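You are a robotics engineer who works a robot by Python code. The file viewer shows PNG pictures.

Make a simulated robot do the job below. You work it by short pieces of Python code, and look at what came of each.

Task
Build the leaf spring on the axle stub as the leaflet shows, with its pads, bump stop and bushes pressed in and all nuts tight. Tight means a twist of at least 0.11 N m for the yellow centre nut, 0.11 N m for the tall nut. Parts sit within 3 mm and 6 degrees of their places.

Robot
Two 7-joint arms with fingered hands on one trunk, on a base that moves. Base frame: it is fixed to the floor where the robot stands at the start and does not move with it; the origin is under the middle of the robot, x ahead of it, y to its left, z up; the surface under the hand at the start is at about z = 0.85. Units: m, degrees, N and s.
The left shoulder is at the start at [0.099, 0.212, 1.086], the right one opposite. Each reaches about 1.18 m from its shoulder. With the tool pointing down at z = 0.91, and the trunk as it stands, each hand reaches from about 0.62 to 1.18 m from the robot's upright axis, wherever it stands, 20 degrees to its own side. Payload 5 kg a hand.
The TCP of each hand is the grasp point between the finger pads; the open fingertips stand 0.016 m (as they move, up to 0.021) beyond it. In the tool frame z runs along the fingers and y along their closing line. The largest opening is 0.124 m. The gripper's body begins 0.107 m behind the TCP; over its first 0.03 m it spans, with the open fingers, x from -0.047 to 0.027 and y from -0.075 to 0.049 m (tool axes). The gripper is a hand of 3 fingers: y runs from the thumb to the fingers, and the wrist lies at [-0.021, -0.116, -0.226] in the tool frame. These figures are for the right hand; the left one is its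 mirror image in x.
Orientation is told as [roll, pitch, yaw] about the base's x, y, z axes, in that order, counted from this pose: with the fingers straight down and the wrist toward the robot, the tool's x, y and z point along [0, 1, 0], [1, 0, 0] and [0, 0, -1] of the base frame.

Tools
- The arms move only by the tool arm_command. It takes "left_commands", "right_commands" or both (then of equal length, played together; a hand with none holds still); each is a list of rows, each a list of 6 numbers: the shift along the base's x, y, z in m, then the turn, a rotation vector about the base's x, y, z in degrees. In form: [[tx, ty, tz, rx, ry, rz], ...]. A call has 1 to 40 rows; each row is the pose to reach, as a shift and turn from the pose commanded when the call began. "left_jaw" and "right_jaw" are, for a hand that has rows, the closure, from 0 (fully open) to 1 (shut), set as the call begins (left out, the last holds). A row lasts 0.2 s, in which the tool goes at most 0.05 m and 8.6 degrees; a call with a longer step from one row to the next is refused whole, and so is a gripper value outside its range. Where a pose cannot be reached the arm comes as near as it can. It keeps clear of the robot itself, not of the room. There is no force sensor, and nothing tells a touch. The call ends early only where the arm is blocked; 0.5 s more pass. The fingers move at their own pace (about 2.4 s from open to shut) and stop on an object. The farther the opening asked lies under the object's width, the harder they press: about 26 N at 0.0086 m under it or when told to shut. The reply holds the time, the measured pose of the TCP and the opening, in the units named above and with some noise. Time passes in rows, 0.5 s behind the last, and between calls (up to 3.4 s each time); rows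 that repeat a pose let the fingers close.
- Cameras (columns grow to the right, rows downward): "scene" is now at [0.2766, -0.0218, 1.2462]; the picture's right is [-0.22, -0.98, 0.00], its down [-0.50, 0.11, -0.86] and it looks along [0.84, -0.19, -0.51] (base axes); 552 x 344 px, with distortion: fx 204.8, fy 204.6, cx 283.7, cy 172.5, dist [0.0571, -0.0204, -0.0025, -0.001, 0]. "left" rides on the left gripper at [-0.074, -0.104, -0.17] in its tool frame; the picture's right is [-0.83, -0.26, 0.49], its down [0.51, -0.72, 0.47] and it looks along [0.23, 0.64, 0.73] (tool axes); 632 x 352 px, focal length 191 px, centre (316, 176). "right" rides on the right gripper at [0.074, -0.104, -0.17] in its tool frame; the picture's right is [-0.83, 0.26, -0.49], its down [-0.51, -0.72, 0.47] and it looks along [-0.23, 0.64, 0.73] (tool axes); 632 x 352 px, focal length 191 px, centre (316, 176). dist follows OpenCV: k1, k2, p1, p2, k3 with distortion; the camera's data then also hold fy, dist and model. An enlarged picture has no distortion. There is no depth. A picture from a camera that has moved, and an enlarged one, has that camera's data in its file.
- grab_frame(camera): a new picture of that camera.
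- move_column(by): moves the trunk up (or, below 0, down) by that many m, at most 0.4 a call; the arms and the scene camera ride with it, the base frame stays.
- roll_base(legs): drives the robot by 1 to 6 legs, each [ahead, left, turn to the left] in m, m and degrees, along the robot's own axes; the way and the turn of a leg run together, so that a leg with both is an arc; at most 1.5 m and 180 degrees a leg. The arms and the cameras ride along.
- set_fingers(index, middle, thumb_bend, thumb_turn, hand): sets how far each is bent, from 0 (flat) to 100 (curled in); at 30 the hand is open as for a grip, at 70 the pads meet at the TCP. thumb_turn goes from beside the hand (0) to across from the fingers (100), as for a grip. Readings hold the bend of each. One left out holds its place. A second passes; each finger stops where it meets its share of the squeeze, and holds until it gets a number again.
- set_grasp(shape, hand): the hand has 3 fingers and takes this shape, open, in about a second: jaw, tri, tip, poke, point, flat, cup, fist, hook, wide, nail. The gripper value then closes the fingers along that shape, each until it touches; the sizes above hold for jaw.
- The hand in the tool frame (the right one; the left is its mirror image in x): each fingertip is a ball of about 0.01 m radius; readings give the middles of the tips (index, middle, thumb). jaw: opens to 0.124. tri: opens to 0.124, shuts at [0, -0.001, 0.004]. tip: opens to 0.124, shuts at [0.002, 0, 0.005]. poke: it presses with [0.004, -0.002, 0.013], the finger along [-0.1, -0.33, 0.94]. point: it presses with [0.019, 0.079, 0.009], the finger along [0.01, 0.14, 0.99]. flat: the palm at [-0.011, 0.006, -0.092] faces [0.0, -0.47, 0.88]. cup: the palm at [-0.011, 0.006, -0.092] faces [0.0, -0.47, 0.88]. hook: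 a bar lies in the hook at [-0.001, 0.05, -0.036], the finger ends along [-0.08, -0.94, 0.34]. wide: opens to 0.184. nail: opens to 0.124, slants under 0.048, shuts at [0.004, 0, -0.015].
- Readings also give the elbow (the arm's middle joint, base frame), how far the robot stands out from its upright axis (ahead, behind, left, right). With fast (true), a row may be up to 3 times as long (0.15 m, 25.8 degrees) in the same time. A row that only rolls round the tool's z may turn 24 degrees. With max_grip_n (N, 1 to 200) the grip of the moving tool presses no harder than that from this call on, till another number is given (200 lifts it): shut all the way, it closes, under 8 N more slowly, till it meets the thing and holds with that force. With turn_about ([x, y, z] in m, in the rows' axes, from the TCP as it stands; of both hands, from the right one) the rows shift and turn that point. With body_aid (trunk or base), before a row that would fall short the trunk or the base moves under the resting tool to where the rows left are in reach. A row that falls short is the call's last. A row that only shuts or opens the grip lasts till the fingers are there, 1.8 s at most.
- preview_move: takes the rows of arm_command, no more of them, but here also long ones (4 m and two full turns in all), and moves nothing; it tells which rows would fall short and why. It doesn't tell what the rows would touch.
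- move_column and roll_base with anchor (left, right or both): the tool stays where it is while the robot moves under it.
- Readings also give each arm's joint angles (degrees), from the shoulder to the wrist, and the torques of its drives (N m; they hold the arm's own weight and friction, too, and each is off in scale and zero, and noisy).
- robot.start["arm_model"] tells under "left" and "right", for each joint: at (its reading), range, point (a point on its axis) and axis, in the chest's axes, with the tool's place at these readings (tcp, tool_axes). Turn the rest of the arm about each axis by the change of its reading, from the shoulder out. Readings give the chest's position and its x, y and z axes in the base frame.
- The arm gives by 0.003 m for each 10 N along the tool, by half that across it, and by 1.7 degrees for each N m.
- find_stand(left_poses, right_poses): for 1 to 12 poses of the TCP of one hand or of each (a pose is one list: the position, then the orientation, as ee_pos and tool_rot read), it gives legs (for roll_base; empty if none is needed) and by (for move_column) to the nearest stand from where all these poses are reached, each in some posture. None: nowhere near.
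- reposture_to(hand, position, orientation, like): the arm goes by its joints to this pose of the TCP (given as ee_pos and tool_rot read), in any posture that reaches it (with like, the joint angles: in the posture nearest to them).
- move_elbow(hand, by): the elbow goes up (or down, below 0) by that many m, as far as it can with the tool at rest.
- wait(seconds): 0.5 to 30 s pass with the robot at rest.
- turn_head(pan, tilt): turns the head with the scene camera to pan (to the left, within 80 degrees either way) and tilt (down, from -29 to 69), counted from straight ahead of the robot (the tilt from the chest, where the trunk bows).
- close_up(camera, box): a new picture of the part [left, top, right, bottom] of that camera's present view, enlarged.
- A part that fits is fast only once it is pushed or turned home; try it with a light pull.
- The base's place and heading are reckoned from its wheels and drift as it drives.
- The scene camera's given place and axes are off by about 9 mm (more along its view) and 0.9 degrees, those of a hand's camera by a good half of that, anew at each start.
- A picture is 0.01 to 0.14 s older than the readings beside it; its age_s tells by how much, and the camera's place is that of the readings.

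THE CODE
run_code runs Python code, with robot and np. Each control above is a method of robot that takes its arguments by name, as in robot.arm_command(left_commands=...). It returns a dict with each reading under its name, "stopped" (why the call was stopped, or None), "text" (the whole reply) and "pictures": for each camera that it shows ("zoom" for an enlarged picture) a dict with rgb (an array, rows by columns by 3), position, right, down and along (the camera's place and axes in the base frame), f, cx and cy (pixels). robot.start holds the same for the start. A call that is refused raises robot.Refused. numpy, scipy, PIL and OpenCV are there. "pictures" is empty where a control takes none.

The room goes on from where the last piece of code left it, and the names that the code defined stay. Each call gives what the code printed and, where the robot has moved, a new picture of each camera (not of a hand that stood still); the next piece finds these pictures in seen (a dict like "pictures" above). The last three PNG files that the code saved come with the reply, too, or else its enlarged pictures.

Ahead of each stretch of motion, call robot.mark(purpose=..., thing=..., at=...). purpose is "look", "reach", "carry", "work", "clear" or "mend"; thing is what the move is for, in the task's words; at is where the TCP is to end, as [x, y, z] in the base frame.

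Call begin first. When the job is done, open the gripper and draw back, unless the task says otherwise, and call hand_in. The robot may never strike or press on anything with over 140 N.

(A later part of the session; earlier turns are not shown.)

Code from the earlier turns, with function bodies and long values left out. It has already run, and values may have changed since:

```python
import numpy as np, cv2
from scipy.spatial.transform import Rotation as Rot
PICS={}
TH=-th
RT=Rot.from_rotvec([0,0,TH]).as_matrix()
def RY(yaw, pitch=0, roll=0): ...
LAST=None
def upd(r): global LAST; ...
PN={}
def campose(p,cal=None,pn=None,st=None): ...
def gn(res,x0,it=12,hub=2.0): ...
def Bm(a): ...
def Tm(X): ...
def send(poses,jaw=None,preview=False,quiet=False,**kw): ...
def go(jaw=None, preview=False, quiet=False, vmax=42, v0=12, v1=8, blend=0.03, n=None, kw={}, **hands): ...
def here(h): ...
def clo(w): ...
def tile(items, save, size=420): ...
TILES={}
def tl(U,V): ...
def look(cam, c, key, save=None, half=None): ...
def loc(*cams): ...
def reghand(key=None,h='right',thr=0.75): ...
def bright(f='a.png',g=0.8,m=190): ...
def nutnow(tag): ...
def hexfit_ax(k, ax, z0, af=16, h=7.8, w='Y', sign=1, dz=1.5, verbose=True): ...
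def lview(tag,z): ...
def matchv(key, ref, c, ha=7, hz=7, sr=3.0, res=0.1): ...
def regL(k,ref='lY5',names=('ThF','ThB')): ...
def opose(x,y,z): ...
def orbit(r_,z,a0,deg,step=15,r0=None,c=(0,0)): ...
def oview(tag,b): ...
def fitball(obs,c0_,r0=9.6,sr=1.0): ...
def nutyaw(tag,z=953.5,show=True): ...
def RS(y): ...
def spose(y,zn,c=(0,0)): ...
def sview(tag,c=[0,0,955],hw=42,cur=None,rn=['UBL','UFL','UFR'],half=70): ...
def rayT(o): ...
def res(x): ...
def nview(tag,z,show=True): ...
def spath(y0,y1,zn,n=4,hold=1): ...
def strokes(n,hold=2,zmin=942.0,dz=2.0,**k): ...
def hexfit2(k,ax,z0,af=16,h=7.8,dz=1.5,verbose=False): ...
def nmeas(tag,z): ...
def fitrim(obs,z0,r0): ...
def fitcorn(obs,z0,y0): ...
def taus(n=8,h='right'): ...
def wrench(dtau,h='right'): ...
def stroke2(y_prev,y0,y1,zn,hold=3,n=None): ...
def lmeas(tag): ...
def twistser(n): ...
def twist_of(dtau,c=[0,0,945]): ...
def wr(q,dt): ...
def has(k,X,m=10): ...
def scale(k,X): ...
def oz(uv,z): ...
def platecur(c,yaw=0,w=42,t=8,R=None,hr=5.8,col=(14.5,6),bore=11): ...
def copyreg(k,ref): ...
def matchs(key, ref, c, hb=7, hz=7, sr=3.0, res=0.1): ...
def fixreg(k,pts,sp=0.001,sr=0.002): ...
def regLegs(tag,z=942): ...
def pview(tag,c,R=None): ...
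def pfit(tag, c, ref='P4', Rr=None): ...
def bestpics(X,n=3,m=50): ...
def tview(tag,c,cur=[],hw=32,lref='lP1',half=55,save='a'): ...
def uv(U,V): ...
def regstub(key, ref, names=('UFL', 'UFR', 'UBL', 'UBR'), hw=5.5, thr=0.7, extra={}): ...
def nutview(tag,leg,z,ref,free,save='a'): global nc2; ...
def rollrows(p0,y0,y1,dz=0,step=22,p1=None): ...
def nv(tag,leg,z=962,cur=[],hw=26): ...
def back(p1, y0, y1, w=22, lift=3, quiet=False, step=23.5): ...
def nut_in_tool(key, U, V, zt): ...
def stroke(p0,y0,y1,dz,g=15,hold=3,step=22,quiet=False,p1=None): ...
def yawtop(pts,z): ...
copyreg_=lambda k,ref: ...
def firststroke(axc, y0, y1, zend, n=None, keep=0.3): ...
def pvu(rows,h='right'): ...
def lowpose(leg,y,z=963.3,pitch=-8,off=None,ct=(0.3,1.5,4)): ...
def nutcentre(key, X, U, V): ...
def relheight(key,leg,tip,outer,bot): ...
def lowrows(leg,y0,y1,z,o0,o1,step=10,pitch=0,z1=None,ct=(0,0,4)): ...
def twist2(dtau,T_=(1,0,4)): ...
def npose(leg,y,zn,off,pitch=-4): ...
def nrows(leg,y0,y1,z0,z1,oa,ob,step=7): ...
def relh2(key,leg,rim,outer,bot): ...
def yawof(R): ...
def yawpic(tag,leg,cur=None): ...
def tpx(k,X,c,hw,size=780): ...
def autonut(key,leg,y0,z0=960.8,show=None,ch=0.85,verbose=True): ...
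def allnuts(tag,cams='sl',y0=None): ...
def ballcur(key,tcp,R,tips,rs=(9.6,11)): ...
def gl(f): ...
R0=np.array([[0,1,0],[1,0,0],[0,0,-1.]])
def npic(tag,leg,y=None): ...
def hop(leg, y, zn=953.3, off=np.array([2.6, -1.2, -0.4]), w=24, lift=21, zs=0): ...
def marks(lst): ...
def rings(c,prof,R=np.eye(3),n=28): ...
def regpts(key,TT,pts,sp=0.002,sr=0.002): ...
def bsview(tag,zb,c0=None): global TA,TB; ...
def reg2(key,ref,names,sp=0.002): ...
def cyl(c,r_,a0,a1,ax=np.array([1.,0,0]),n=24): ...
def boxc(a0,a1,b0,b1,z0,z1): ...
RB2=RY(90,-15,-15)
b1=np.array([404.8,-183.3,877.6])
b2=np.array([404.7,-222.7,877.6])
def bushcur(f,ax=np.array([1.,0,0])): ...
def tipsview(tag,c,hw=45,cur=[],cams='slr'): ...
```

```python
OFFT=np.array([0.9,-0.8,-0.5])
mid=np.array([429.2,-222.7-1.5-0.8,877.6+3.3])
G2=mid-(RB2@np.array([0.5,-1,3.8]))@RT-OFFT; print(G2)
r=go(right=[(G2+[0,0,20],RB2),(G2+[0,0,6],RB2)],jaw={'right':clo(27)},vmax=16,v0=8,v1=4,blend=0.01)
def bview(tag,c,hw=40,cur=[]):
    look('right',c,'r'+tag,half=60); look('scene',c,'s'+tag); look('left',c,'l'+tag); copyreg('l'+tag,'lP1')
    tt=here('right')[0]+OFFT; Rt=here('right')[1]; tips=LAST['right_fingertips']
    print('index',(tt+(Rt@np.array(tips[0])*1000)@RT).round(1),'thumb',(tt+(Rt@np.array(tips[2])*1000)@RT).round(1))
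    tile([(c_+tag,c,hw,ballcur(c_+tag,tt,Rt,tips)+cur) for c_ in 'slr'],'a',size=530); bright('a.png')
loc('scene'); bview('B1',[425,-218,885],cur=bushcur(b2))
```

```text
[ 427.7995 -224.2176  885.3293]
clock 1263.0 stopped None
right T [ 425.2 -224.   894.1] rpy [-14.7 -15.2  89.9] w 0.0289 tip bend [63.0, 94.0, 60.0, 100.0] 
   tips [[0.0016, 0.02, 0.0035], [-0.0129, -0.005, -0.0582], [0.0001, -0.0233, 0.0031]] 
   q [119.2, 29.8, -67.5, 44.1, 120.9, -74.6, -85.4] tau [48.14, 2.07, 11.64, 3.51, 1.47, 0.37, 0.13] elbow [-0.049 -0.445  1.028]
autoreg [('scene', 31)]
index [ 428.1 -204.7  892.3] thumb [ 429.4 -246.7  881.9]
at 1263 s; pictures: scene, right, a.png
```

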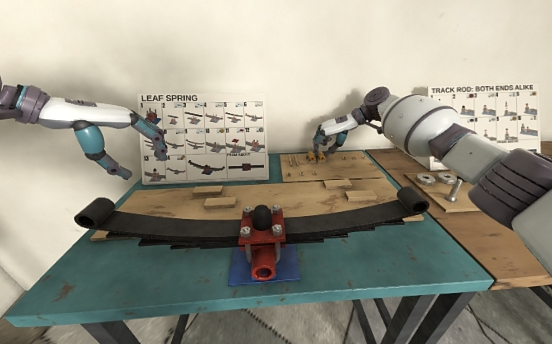

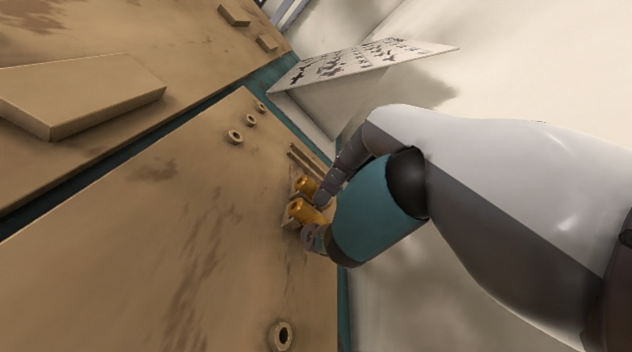

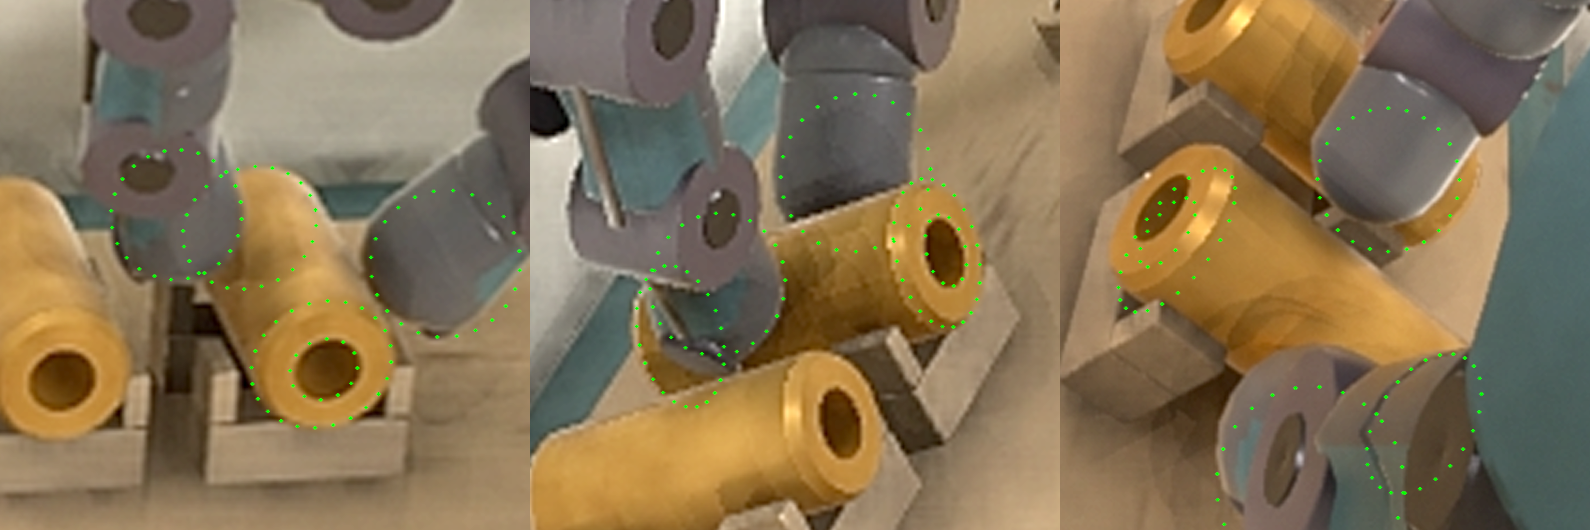

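```python
G2b=G2+[0,1.2,-0.3]
r=go(right=[(G2b,RB2)],vmax=5,v0=4,v1=3,quiet=True)
r=send({'right':[(Bm(G2b),RB2)]},jaw={'right':1.0},max_grip_n=12)
bview('B2',[425,-218,885],cur=bushcur(b2))
```

```text
clock 1265.8 stopped None
right T [ 427.1 -222.8  886.9] rpy [-14.8 -15.1  89.8] w 0.0168 tip bend [65.0, 100.0, 64.0, 100.0] 
   tips [[0.0035, 0.0167, 0.0053], [-0.0123, -0.0038, -0.0687], [0.001, -0.0201, 0.0046]] 
   q [118.8, 29.4, -67.3, 43.5, 120.7, -74.4, -85.8] tau [50.32, 0.84, 12.98, 4.5, 1.7, 0.55, 0.04] elbow [-0.05  -0.442  1.029]
index [ 426.7 -206.1  883. ] thumb [ 428.9 -242.   874.8]
at 1266 s; pictures: scene, right, a.png
```

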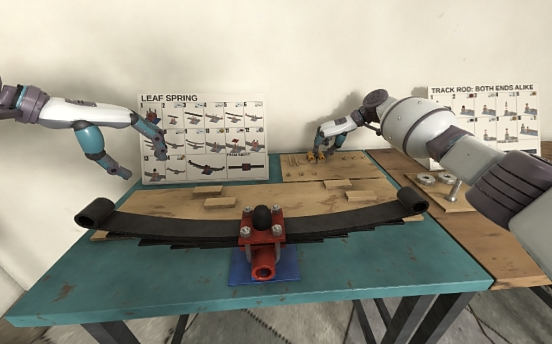

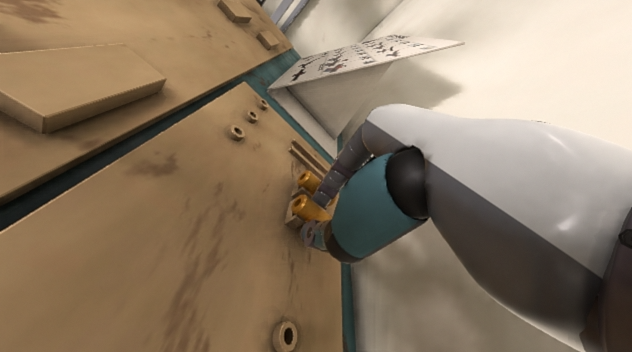

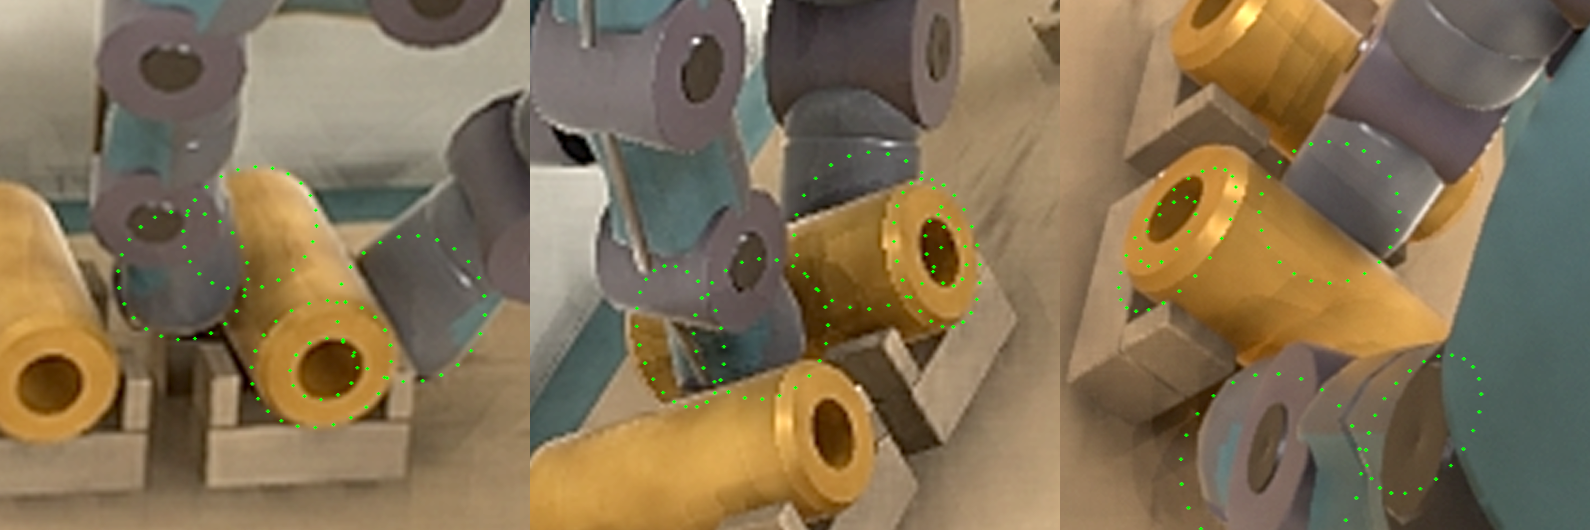

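```python
robot.mark(purpose='carry',thing='first orange bush',at=list(Bm([-36,-285,998])))
r=go(right=[(G2b+[0,-0.5,10],RB2),(G2b+[0,-1,32],RB2)],vmax=12,v0=4,v1=6,blend=0.005)
bview('B3',[425,-218,900],hw=45,cur=bushcur(b2+[0,-1,32]))
```

```text
clock 1267.1 stopped None
right T [ 428.3 -221.9  917.1] rpy [-14.8 -15.1  89.9] w 0.0166 tip bend [65.0, 100.0, 64.0, 100.0] 
   tips [[0.0023, 0.0163, 0.0051], [-0.0129, -0.0034, -0.0707], [0.0001, -0.0193, 0.0021]] 
   q [120.7, 29.1, -66.4, 43.1, 119.9, -76.1, -84.3] tau [49.16, 0.54, 12.49, 3.95, 1.54, 0.57, 0.08] elbow [-0.047 -0.441  1.042]
index [ 427.8 -207.6  915.4] thumb [ 429.1 -242.9  909.5]
at 1267 s; pictures: scene, right, a.png
```

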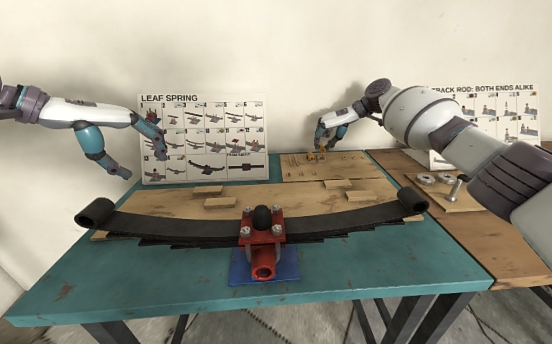

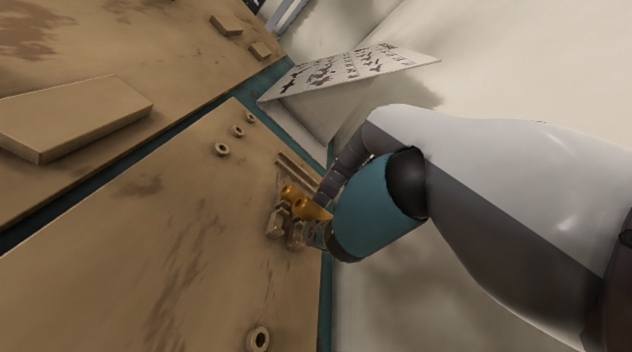

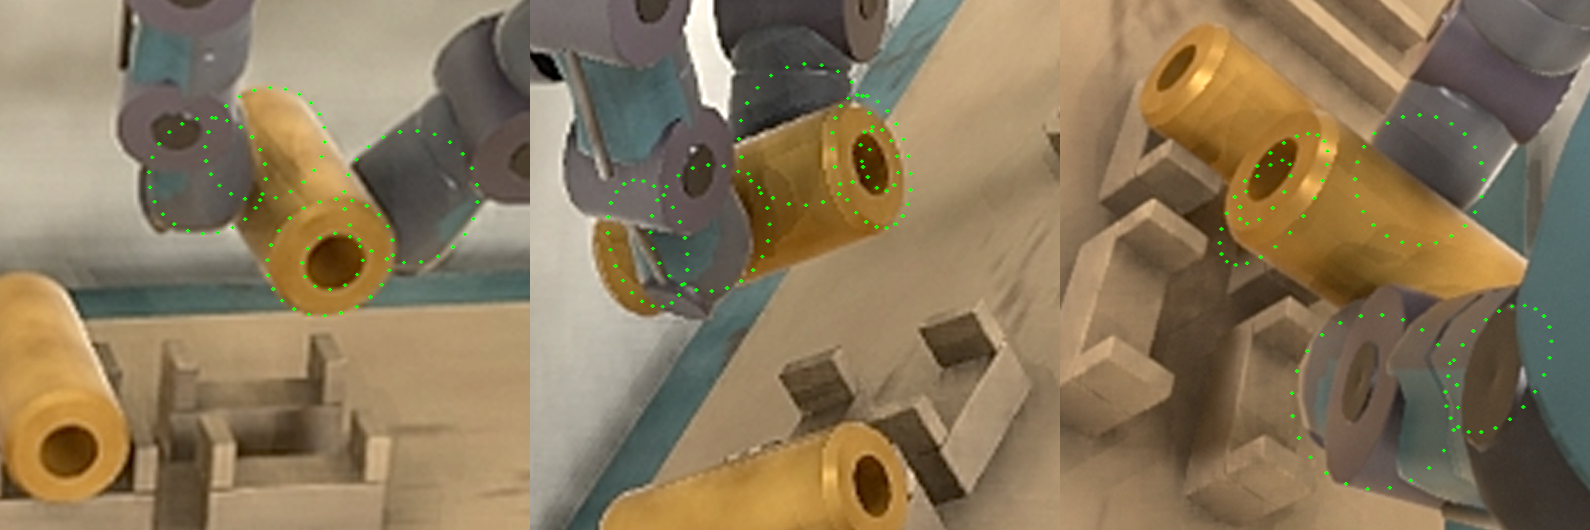

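```python
ER=np.array([0,-285,992.5]); EL=np.array([0,285,992.5])
def eyecur(E,ro=16.5,ri=11): return cyl(E,ro,-22,22,n=32)+cyl(E,ri,-22,22,n=24)
look('scene',ER,'sER'); look('scene',EL,'sEL'); look('left',ER,'lER'); copyreg('lER','lL4')
tile([('sEL',EL,40,eyecur(EL)),('sER',ER,40,eyecur(ER)),('lER',ER,40,eyecur(ER))],'a',size=530); bright('a.png')
print(Tm(PICS['sER']['position']))
```

```text
[-292.5965  -28.2825 1230.6   ]
at 1267 s; pictures: a.png
```

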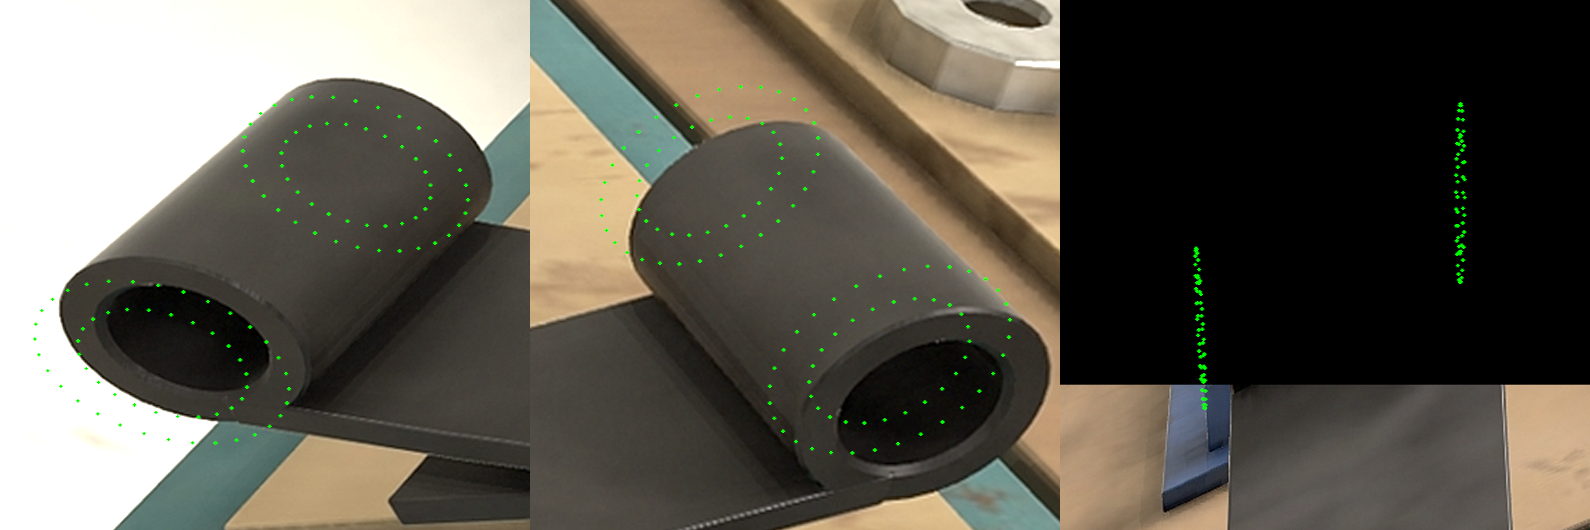

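```python
RB2e=RY(88.5,-15,-15)
H1=np.array([-80,-284.5,999.5])
robot.mark(purpose='carry',thing='first orange bush',at=list(Bm([-44,-285,999.5])))
w=[([380,-232,975],RB2),([120,-270,1055],RB2e),([-75,-284,1055],RB2e),(H1,RB2e)]
r=go(right=w,preview=True,vmax=40,v0=8,v1=5,blend=0.04)
if 'every row' in r['text']: r=go(right=w,vmax=40,v0=8,v1=5,blend=0.04)
```

```text
19 rows: every row is in reach
right fingertips at the last pose, as now bent (base frame): [[0.486, -0.213, 0.999], [0.465, -0.245, 1.069], [0.473, -0.245, 0.993]]
clock 1271.2 stopped None
right T [ -80.1 -283.4  999.4] rpy [-14.8 -14.7  88.5] w 0.0157 tip bend [65.0, 100.0, 65.0, 100.0] 
   tips [[0.0023, 0.0163, 0.0051], [-0.0129, -0.0034, -0.0707], [0.0001, -0.0193, 0.0021]] 
   q [115.0, 92.5, -60.8, 133.3, 133.3, -57.2, -56.4] tau [12.67, 5.9, 14.56, -4.03, 1.15, 1.22, 0.18] elbow [-0.465 -0.71   1.088]
at 1271 s; pictures: scene, right
```

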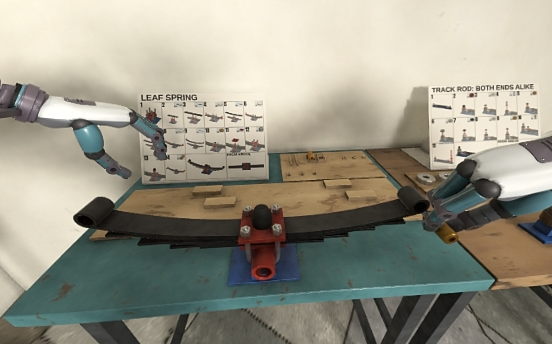

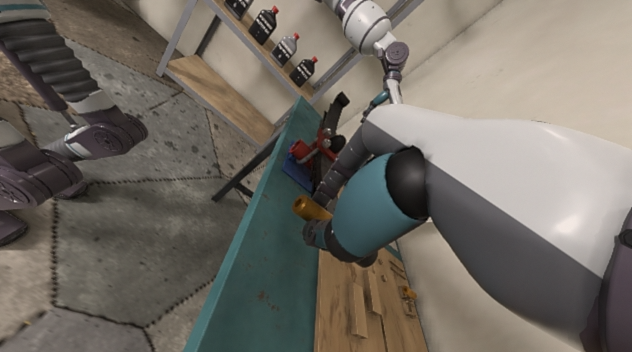

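```python
loc('scene')
ER=np.array([-9.8,-284.8,992.5]); AXE=np.array([1,-0.026,0.])
def eyecur(E,ax=AXE,ro=16.5,ri=12): return cyl(E,ro,-22,22,ax,n=32)+cyl(E,ri,-22,22,ax,n=24)[:1]
bc=H1+[1.6,1.3,-7]
look('scene',[-55,-285,992],'sE1',half=40); look('right',[-45,-285,992],'rE1',half=70)
tile([(k,[-52,-285,992],65,eyecur(ER)+bushcur(bc-25*AXE,AXE)) for k in ('sE1','rE1')],'a',size=780); bright('a.png')
```

```text
autoreg [('scene', 15)]
at 1271 s; pictures: a.png
```

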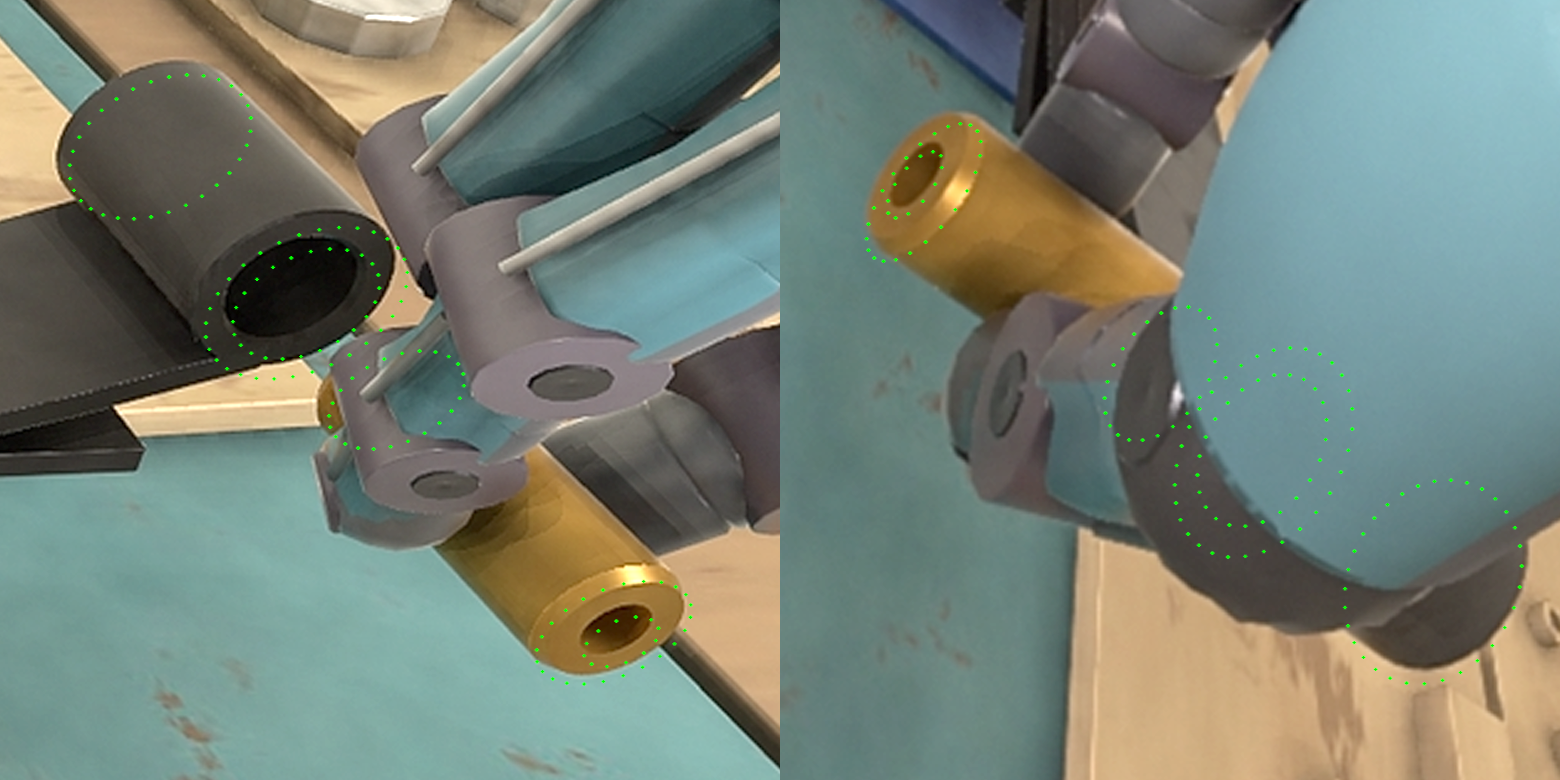

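```python
look('scene',[-25,-285,992],'sE1a',half=24); look('scene',[-85,-285,992],'sE1b',half=24); look('right',[-85,-285,992],'rE1b',half=30); look('right',[5,-285,985],'rE1a',half=30)
tile([('sE1a',[-10,-285,992],32,[]),('sE1b',[-80,-283,992],32,[])],'a',size=780); bright('a.png',0.7); TA=dict(TILES)
tile([('rE1a',[5,-285,988],25,[]),('rE1b',[-85,-283,992],32,[])],'b',size=780); bright('b.png',0.7); TB=dict(TILES)
```

```text
at 1271 s; pictures: a.png, b.png
```

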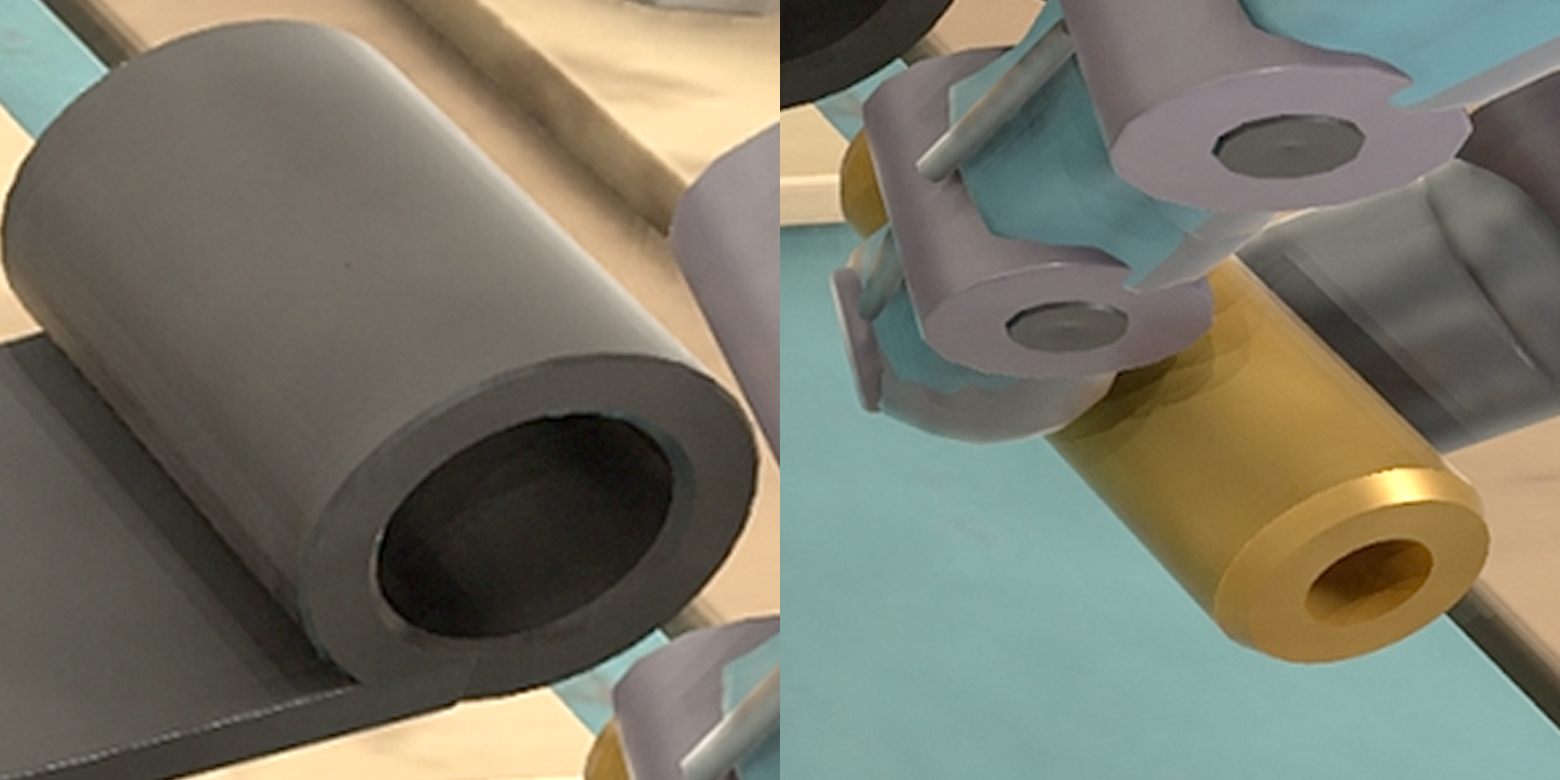

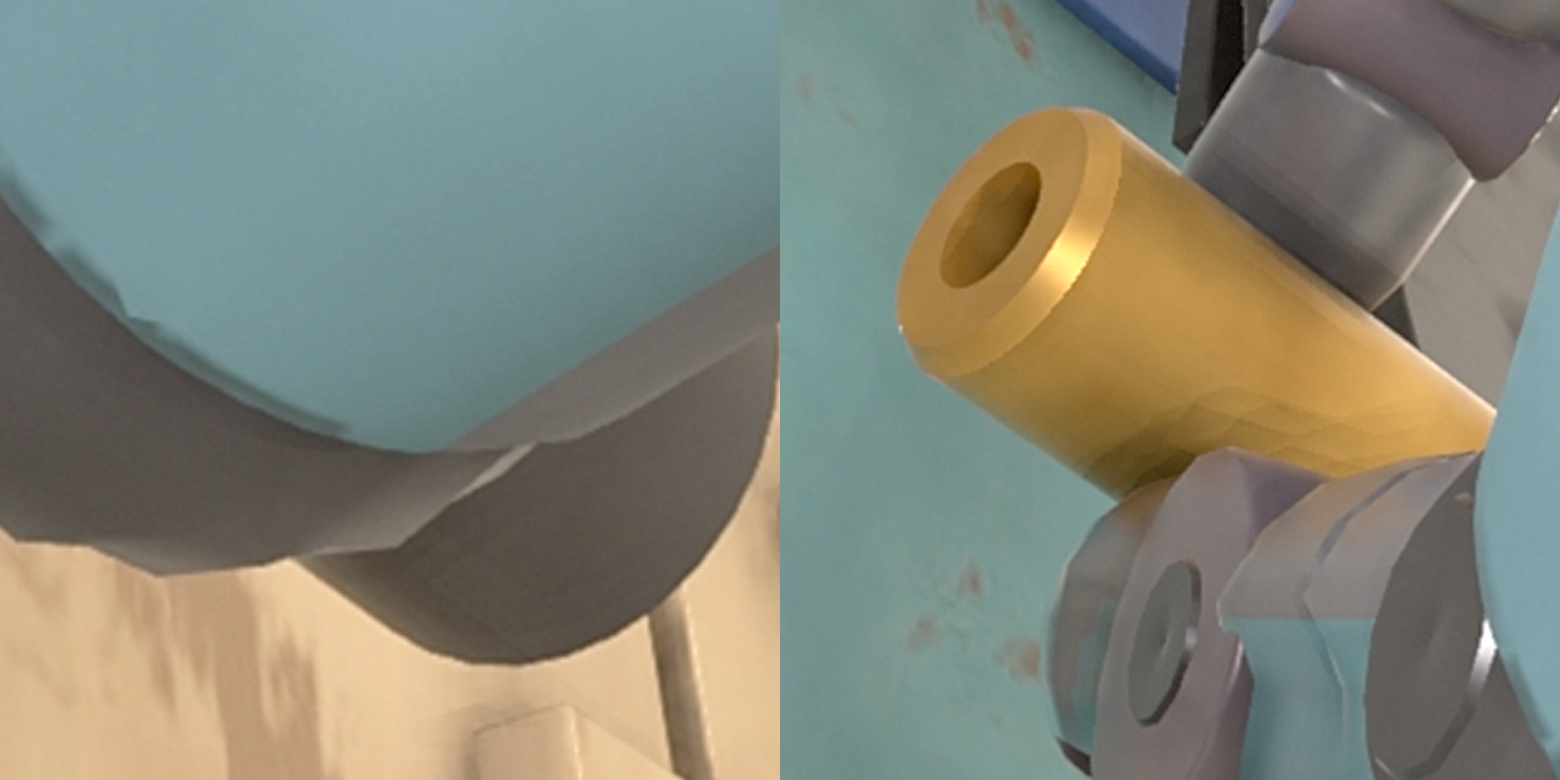

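```python
from scipy.ndimage import map_coordinates, gaussian_filter
def feats(TT,lst):
    TILES.update(TT); out=[]
    for obj,kind,s_,rn,pts in lst:
        for U_,V_ in pts:
            k,u,v=tl(U_,V_); out.append([obj,kind,s_,rn,k,float(u),float(v)])
    return out
def cres(f,c,n,r_,pn=None):
    # signed residual (mm, across the ray) of a mark on a circle / silhouette; table frame
    obj,kind,s_,rn,k,u,v=f; p=PICS[k]
    C,R=campose(p,pn=pn) if pn is not None else campose(p)
    d=R@np.array([(u/p['s']-p['cx'])/p['f'],(v/p['s']-p['cy'])/p['f'],1]); d=(d/np.linalg.norm(d))@RT; C=Tm(C)
    if kind=='s':
        m=np.cross(d,n); m/=np.linalg.norm(m); return abs((C-c)@m)-r_
    c2=c+n*s_; P=C+d*((c2-C)@n)/(d@n); w=P-c2; L=np.linalg.norm(w); t=np.cross(n,w/L); m=np.cross(t,d); m/=np.linalg.norm(m)
    return (L-r_)*abs(m@w/L)
RAD={'Ro':16.5,'Ri':10.6,'rb':10.4,'rf':8.9,'rh':5.0}
def axof(y,p): v=np.array([1,y,p]); return v/np.linalg.norm(v)
def jfit(F,E0,B0,eax=(-0.026,0),free=('r',),sE=(0.01,0.005),sB=(0.1,0.1),st=0.003,sr=0.004,sig=0.15,sR=0.4,verbose=True,sEc=50,bax=(0,0)):
    poses=sorted({PICS[f[4]]['pose'] for f in F if f[4][0] in free},key=str); names=list(RAD)
    p0={q:PN.get(q,np.zeros(6)).copy() for q in poses}
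    def unpack(x):
        o={'E':(x[0:3]*1000,axof(*x[3:5])),'B':(x[5:8]*1000,axof(*x[8:10]))}; rad={n_:RAD[n_]+x[10+i]*1000 for i,n_ in enumerate(names)}
        pn={q:p0[q]+x[15+6*i:21+6*i] for i,q in enumerate(poses)}; return o,rad,pn
    def res(x):
        o,rad,pn=unpack(x); r_=[cres(f,*o[f[0]],rad[f[3]],pn.get(PICS[f[4]]['pose']))/sig for f in F]
        pr=[(x[3]-eax[0])/sE[0],(x[4]-eax[1])/sE[1],(x[8]-bax[0])/sB[0],(x[9]-bax[1])/sB[1]]+list(x[10:15]*1000/sR)+list((x[0:3]*1000-E0)/sEc)+list((x[5:8]*1000-B0)/50)
        for i in range(len(poses)): pr+=list(x[15+6*i:21+6*i]/([st]*3+[sr]*3))
        return np.array(r_+pr)
    s=gn(res,np.r_[np.array(E0)/1000,eax,np.array(B0)/1000,bax,np.zeros(5+6*len(poses))],15,hub=1.5)
    o,rad,pn=unpack(s.x); cov=np.linalg.inv(s.jac.T@s.jac)
    def rel(x):
        o,_,_=unpack(x); (E,ne),(Bc,nb)=o['E'],o['B']; tip=Bc+25*nb; w=tip-E; ax_=w@ne; lat=w-ne*ax_
        return np.array([ax_+22,lat[1],lat[2],np.degrees(nb[1]-ne[1]),np.degrees(nb[2]-ne[2])])
    r0=rel(s.x); J=np.array([(rel(s.x+np.eye(len(s.x))[i]*1e-6)-r0)/1e-6 for i in range(len(s.x))]).T; sd=np.sqrt(np.diag(J@cov@J.T))
    if verbose:
        print('eye',o['E'][0].round(2),o['E'][1].round(3),'bush',o['B'][0].round(2),o['B'][1].round(3),{k:round(v,2) for k,v in rad.items()})
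        print('tip depth, off b, off z, yaw, pitch',r0.round(2),'+-',sd.round(2),'rms',round(np.sqrt(np.mean(s.fun[:len(F)]**2))*sig,3),'max',round(np.abs(s.fun[:len(F)]).max()*sig,2))
        for q in poses: print('cam',(pn[q][:3]@RT*1000).round(1),np.degrees(pn[q][3:]).round(2))
    return o,rad,pn,s.fun[:len(F)]*sig
def snap(F,o,rad,pn,w=0.45):
    out=[]
    for f in F:
        k=f[4]; p=PICS[k]; q=pn.get(p['pose']); g=lambda u,v: cres(f[:5]+[u,v],*o[f[0]],rad[f[3]],q)
        r0=g(f[5],f[6]); gr=np.array([g(f[5]+.5,f[6])-r0,g(f[5],f[6]+.5)-r0])*2; sc=1/np.linalg.norm(gr); n_=gr*sc; t_=np.array([-n_[1],n_[0]])
        S=np.linspace(-w,w,25)*sc; im=p['rgb'].astype(float)
        def prof(S_): 
            P=(np.array(f[5:7])[None,None]+S_[:,None,None]*n_+np.linspace(-.4,.4,5)[None,:,None]*sc*t_)/p['s']-.5
            return np.stack([map_coordinates(im[...,c],[P[...,1],P[...,0]],order=1,mode='nearest').mean(1) for c in range(3)],-1)
        h=0.8*p['s']; G=np.linalg.norm(prof(S+h)-prof(S-h),axis=1); G2=np.maximum(G-0.75*G.max(),0); s_=(G2@S)/G2.sum()
        out.append(f[:5]+list(np.array(f[5:7])+s_*n_) if G.max()>8 and 0<G.argmax()<24 else f)
    return out
FE=feats(TA,[('E','c',21.5,'Ro',[(3,230),(20,170),(60,108),(130,58),(200,28),(260,19),(320,27)]),('E','s',0,'Ro',[(400,88),(500,186),(600,288),(660,345),(40,325)]),
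 ('E','c',-21.5,'Ro',[(730,400),(757,455),(748,510),(715,575),(660,626),(600,664),(540,686),(345,475),(420,408),(520,365),(600,353)]),
 ('E','c',-21.2,'Ri',[(381,560),(410,620),(470,637),(550,620),(630,565),(672,495),(665,450)]),
 ('B','s',0,'rb',[(1050,440),(1120,515),(1200,603),(1240,262),(1340,360),(1440,458)]),
 ('B','c',-25,'rh',[(1305,605),(1330,570),(1380,542),(1420,542),(1434,563),(1410,598),(1360,622),(1322,626)]),
 ('B','c',-25,'rf',[(1310,662),(1380,650),(1450,610),(1486,555)]),('B','c',-23.5,'rb',[(1250,540),(1320,492),(1400,467)]),('B','c',23.5,'rb',[(840,190),(846,155),(848,222)])])
FR=feats(TB,[('E','c',21.5,'Ro',[(420,645),(500,664),(580,650),(660,605),(730,520),(768,420),(776,360)]),('E','s',0,'Ro',[(320,575),(370,612)]),
 ('B','s',0,'rb',[(1130,132),(1180,172),(1400,335),(1480,400),(960,392),(1040,446),(1110,492)]),
 ('B','c',-25,'rh',[(940,268),(958,222),(995,180),(1028,161),(1041,185),(1025,228),(990,270),(958,287)]),
 ('B','c',-25,'rf',[(897,305),(912,240),(960,170),(1020,122),(1060,106)]),('B','c',-23.5,'rb',[(1121,160),(1105,225),(1060,298),(1000,355),(960,376)])])
F1=FE+FR
o,rad,pn,rs=jfit(F1,ER,bc)
F1s=snap(F1,o,rad,pn); o,rad,pn,rs=jfit(F1s,ER,bc); print(rs.round(2))
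```

```text
eye [ -12.2  -279.03  997.91] [ 1.    -0.028 -0.009] bush [ -80.45 -277.73  997.91] [1.    0.005 0.003] {'Ro': np.float64(16.45), 'Ri': np.float64(10.51), 'rb': np.float64(10.28), 'rf': np.float64(9.16), 'rh': np.float64(4.8)}
tip depth, off b, off z, yaw, pitch [-21.27   0.21  -0.31   1.9    0.7 ] +- [0.34 0.29 0.26 0.27 0.26] rms 0.233 max 0.86
cam [-0.9  6.2  2.2] [ 0.06 -0.06 -0.29]
eye [ -11.51 -279.75  997.17] [ 1.    -0.024 -0.005] bush [ -79.83 -278.45  997.24] [1.    0.004 0.005] {'Ro': np.float64(16.64), 'Ri': np.float64(10.7), 'rb': np.float64(10.4), 'rf': np.float64(9.25), 'rh': np.float64(4.8)}
tip depth, off b, off z, yaw, pitch [-21.34   0.36  -0.03   1.61   0.57] +- [0.33 0.28 0.25 0.26 0.25] rms 0.18 max 0.95
cam [-0.4  5.5  1.7] [ 0.06 -0.05 -0.33]
[-0.07  0.01  0.02  0.14  0.11  0.16  0.08 -0.4  -0.42 -0.95 -0.52 -0.14  0.12  0.11  0.08  0.14  0.13  0.13  0.09  0.02  0.04  0.03  0.06  0.04 -0.05 -0.09
 -0.07 -0.03  0.05  0.12  0.09  0.06  0.03 -0.04  0.   -0.22 -0.04 -0.08 -0.04  0.04  0.06  0.09  0.09 -0.05  0.07  0.04  0.01 -0.04  0.31  0.31  0.34 -0.47
 -0.15 -0.03  0.02 -0.02 -0.01  0.01 -0.01 -0.01  0.01  0.01  0.03 -0.04 -0.26  0.09  0.11 -0.14 -0.15 -0.14  0.15  0.11  0.1  -0.   -0.16 -0.17 -0.1  -0.01
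  0.01  0.03  0.04  0.01 -0.05  0.08  0.18  0.24  0.24  0.19]
at 1271 s; pictures: none, as the robot has not moved
```

```python
F1g=[f for f,e in zip(F1s,rs) if abs(e)<0.35]
RAD.update(Ro=16.6,Ri=10.7,rb=10.4,rf=9.2,rh=4.85)
o,rad,pn,rs=jfit(F1g,ER,bc,sR=0.15)
(E,ne),(Bc,nb)=o['E'],o['B']
def corr(o,depth,frac=1.0):
    # pose command that brings the tip of the bush onto the eye's axis at the given depth
    (E,ne),(Bc,nb)=o['E'],o['B']; p,R=here('right'); tip=Bc+25*nb
    rv=np.cross(nb,ne)*frac; dR=Rot.from_rotvec(rv); tcp_rel=np.array(BREL)   # TCP minus bush centre
    tgt=E+ne*(depth-22); newc=tgt-25*dR.apply(nb); d=(newc+dR.apply(tcp_rel))-(Bc+tcp_rel)
    return p+d,Rot.from_rotvec(RT@rv).as_matrix()@R
BREL=[-1.6,-1.3,7]
p2,R2=corr(o,-2.0); print(p2,Rot.from_matrix(R2@R0.T).as_euler('xyz',degrees=True)-[0,0,np.degrees(TH)])
```

```text
eye [ -11.12 -280.2   996.9 ] [ 1.    -0.026 -0.002] bush [ -79.5  -278.81  996.85] [1.    0.007 0.005] {'Ro': np.float64(16.75), 'Ri': np.float64(10.72), 'rb': np.float64(10.42), 'rf': np.float64(9.28), 'rh': np.float64(4.82)}
tip depth, off b, off z, yaw, pitch [-21.42   0.44  -0.02   1.88   0.38] +- [0.32 0.28 0.25 0.27 0.25] rms 0.107 max 0.32
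cam [-0.3  4.6  1.7] [ 0.06 -0.04 -0.31]
[ -60.5902 -284.5713  999.6562] [-14.6089 -14.9898  86.5214]
at 1271 s; pictures: none, as the robot has not moved
```

```python
r=go(right=[(p2,R2)],vmax=8,v0=5,v1=3)
Bp=o['E'][0]+o['E'][1]*(-22-2-25)
def eview(tag,E,Bp,cur=[]):
    loc('scene')
    look('scene',E+[-10,0,0],'s'+tag+'a',half=24); look('scene',Bp+[-8,0,0],'s'+tag+'b',half=24)
    look('right',Bp+[-5,-5,-4],'r'+tag+'b',half=32); look('right',E+[12,-5,-10],'r'+tag+'a',half=32)
    tile([('s'+tag+'a',E+[0,0,0],36,cur),('s'+tag+'b',Bp,32,cur)],'a',size=780); bright('a.png',0.7); Ta=dict(TILES)
    tile([('r'+tag+'a',E+[12,-5,-10],32,cur),('r'+tag+'b',Bp+[-5,-5,-4],32,cur)],'b',size=780); bright('b.png',0.7); Tb=dict(TILES)
    return Ta,Tb
TA,TB=eview('E2',E,Bp)
```

```text
clock 1272.7 stopped None
right T [ -61.7 -283.1  999.5] rpy [-14.7 -14.9  86.4] w 0.0157 tip bend [65.0, 100.0, 65.0, 100.0] 
   tips [[0.0023, 0.0163, 0.0051], [-0.0129, -0.0034, -0.0707], [0.0001, -0.0193, 0.0021]] 
   q [114.6, 90.7, -60.3, 131.8, 130.7, -56.6, -53.5] tau [13.29, 6.16, 13.56, -3.93, 0.78, 1.39, 0.07] elbow [-0.453 -0.708  1.081]
autoreg [('scene', 12)]
at 1273 s; pictures: scene, right, a.png, b.png
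```

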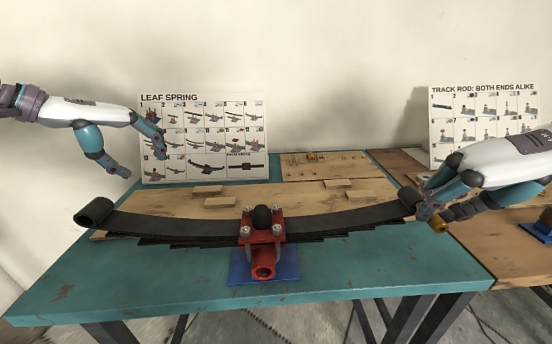

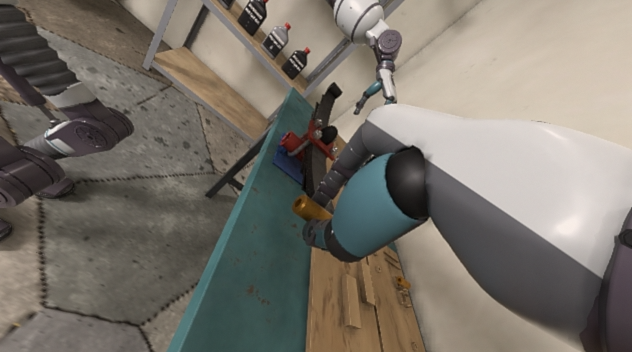

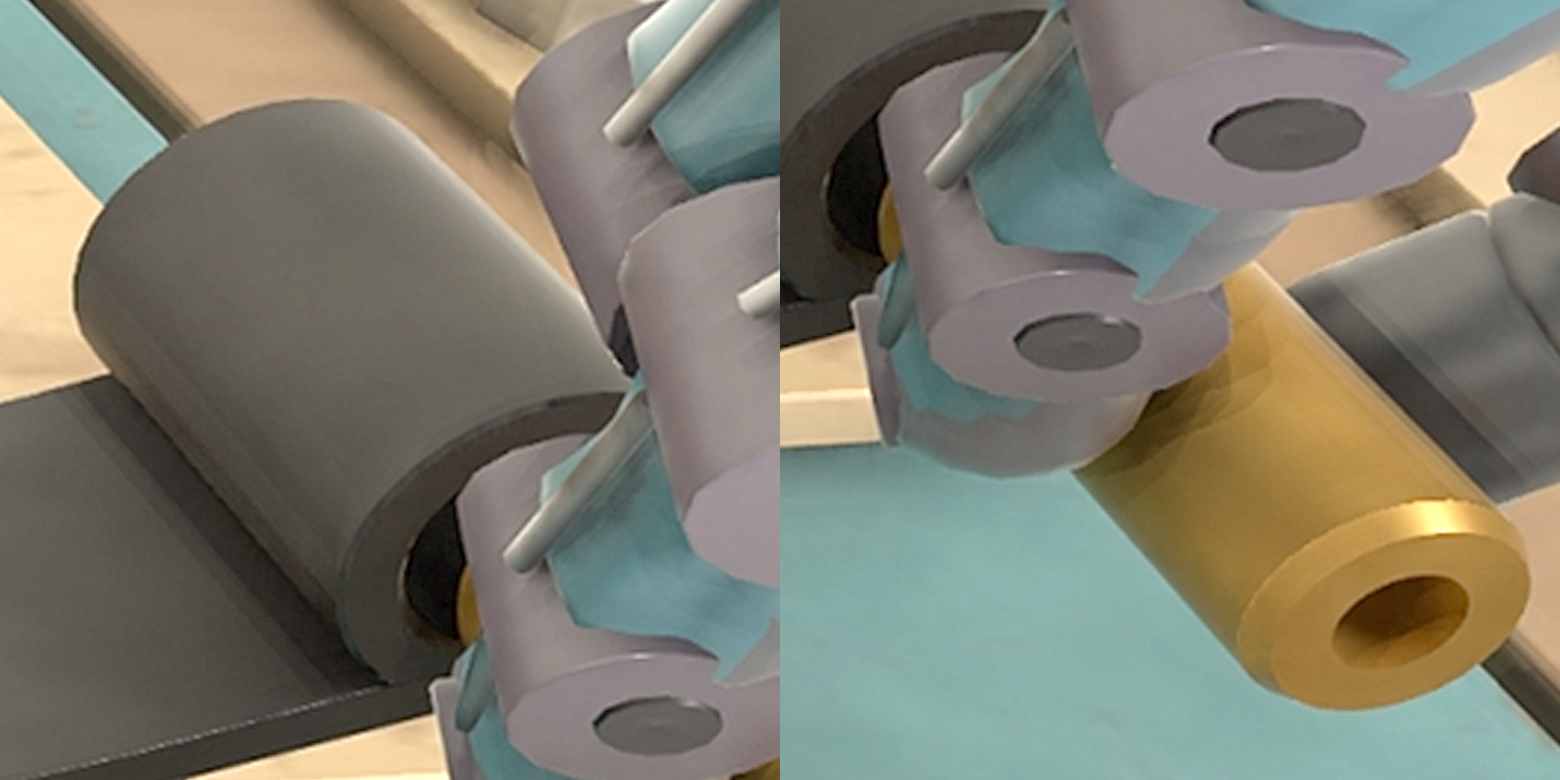

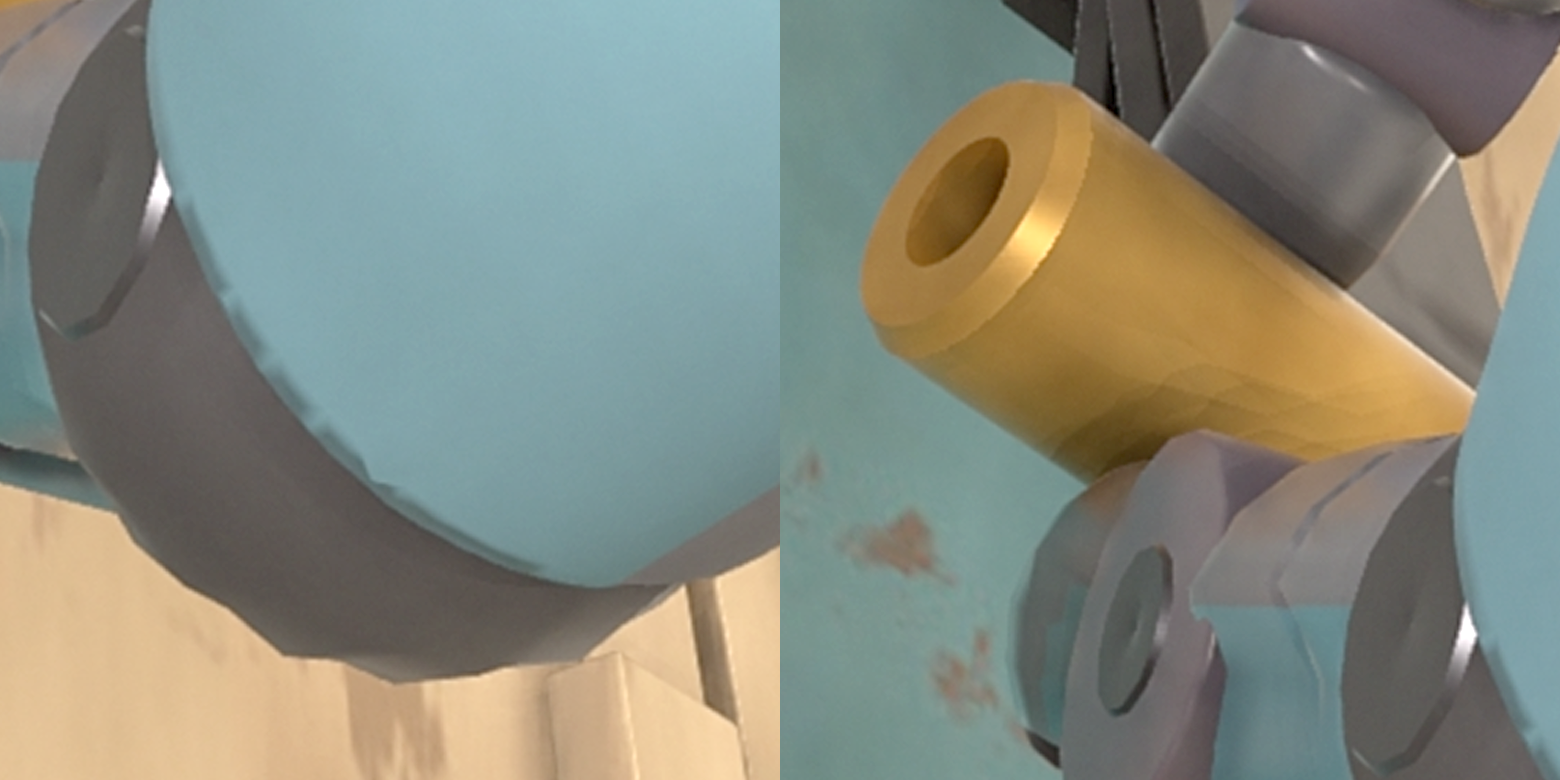

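```python
FE2=feats(TA,[('E','c',21.5,'Ro',[(74,290),(90,232),(130,178),(200,128),(260,103),(320,99),(370,110)]),('E','s',0,'Ro',[(105,368),(440,160),(520,250)]),
 ('E','c',-21.5,'Ro',[(375,510),(440,450),(520,408),(600,392)]),('E','c',-21.2,'Ri',[(405,585),(415,545),(440,512)]),
 ('B','s',0,'rb',[(1085,484),(1160,575),(1235,665),(1270,278),(1370,385),(1470,490)]),
 ('B','c',-25,'rh',[(1333,645),(1355,608),(1405,578),(1450,577),(1468,600),(1447,638),(1395,665),(1350,668)]),
 ('B','c',-25,'rf',[(1345,710),(1420,695),(1490,650),(1527,595)]),('B','c',-23.5,'rb',[(1275,580),(1350,525),(1430,500)]),('B','c',23.5,'rb',[(878,225),(884,195)])])
o2,rad,pn,rs=jfit(FE2,E,Bp,sR=0.05,sEc=0.5,free=())
FE2=snap(FE2,o2,rad,pn); o2,rad,pn,rs=jfit(FE2,E,Bp,sR=0.05,sEc=0.5,free=()); print(rs.round(2))
```

```text
eye [ -11.13 -280.07  996.8 ] [ 1.    -0.02  -0.002] bush [ -58.87 -281.34  995.7 ] [ 0.999 -0.034 -0.001] {'Ro': np.float64(16.6), 'Ri': np.float64(10.7), 'rb': np.float64(10.39), 'rf': np.float64(9.2), 'rh': np.float64(4.86)}
tip depth, off b, off z, yaw, pitch [-0.7  -2.58 -1.17 -0.8   0.04] +- [0.92 0.9  0.94 0.33 0.38] rms 0.18 max 0.61
eye [ -11.09 -280.05  996.81] [ 1.    -0.024 -0.001] bush [ -60.94 -279.19  997.84] [ 0.999 -0.047 -0.011] {'Ro': np.float64(16.61), 'Ri': np.float64(10.7), 'rb': np.float64(10.4), 'rf': np.float64(9.19), 'rh': np.float64(4.83)}
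tip depth, off b, off z, yaw, pitch [-2.87 -0.92  0.74 -1.3  -0.59] +- [0.92 0.9  0.95 0.33 0.37] rms 0.131 max 0.5
[-0.07 -0.02  0.01  0.05  0.01 -0.01  0.01  0.09  0.18 -0.47 -0.05 -0.02  0.03  0.08  0.04 -0.   -0.04  0.04 -0.01 -0.06  0.03  0.01 -0.5  -0.09 -0.18 -0.14
 -0.01  0.05  0.03  0.06  0.02  0.   -0.07 -0.06 -0.    0.12  0.1   0.13 -0.1   0.1 ]
at 1273 s; pictures: none, as the robot has not moved
```

```python
robot.mark(purpose='work',thing='first orange bush into the right eye',at=list(Bm(p2+15*ne)))
ne=axof(-0.026,0); tr=np.array([0,0.55,-0.6])
r=send({'right':[(Bm(p2+tr*min(1,s_/2)+ne*s_),R2) for s_ in (1.5,3,5,7,9,11,13,15)]})
TA,TB=eview('E3',E,Bp+15*ne,cur=bushcur(Bp+15*ne-25*ne,ne))
```

```text
clock 1274.6 stopped None
right T [ -45.9 -283.3 1001.4] rpy [-14.7 -14.9  86.4] w 0.0157 tip bend [65.0, 100.0, 65.0, 100.0] 
   tips [[0.0023, 0.0163, 0.0051], [-0.0129, -0.0034, -0.0707], [0.0009, -0.0197, 0.0023]] 
   q [114.2, 88.8, -60.1, 130.0, 129.8, -57.1, -53.2] tau [14.62, 6.89, 14.39, -4.55, 0.97, 1.36, 0.1] elbow [-0.436 -0.71   1.081]
autoreg [('scene', 12)]
at 1275 s; pictures: scene, right, a.png, b.png
```

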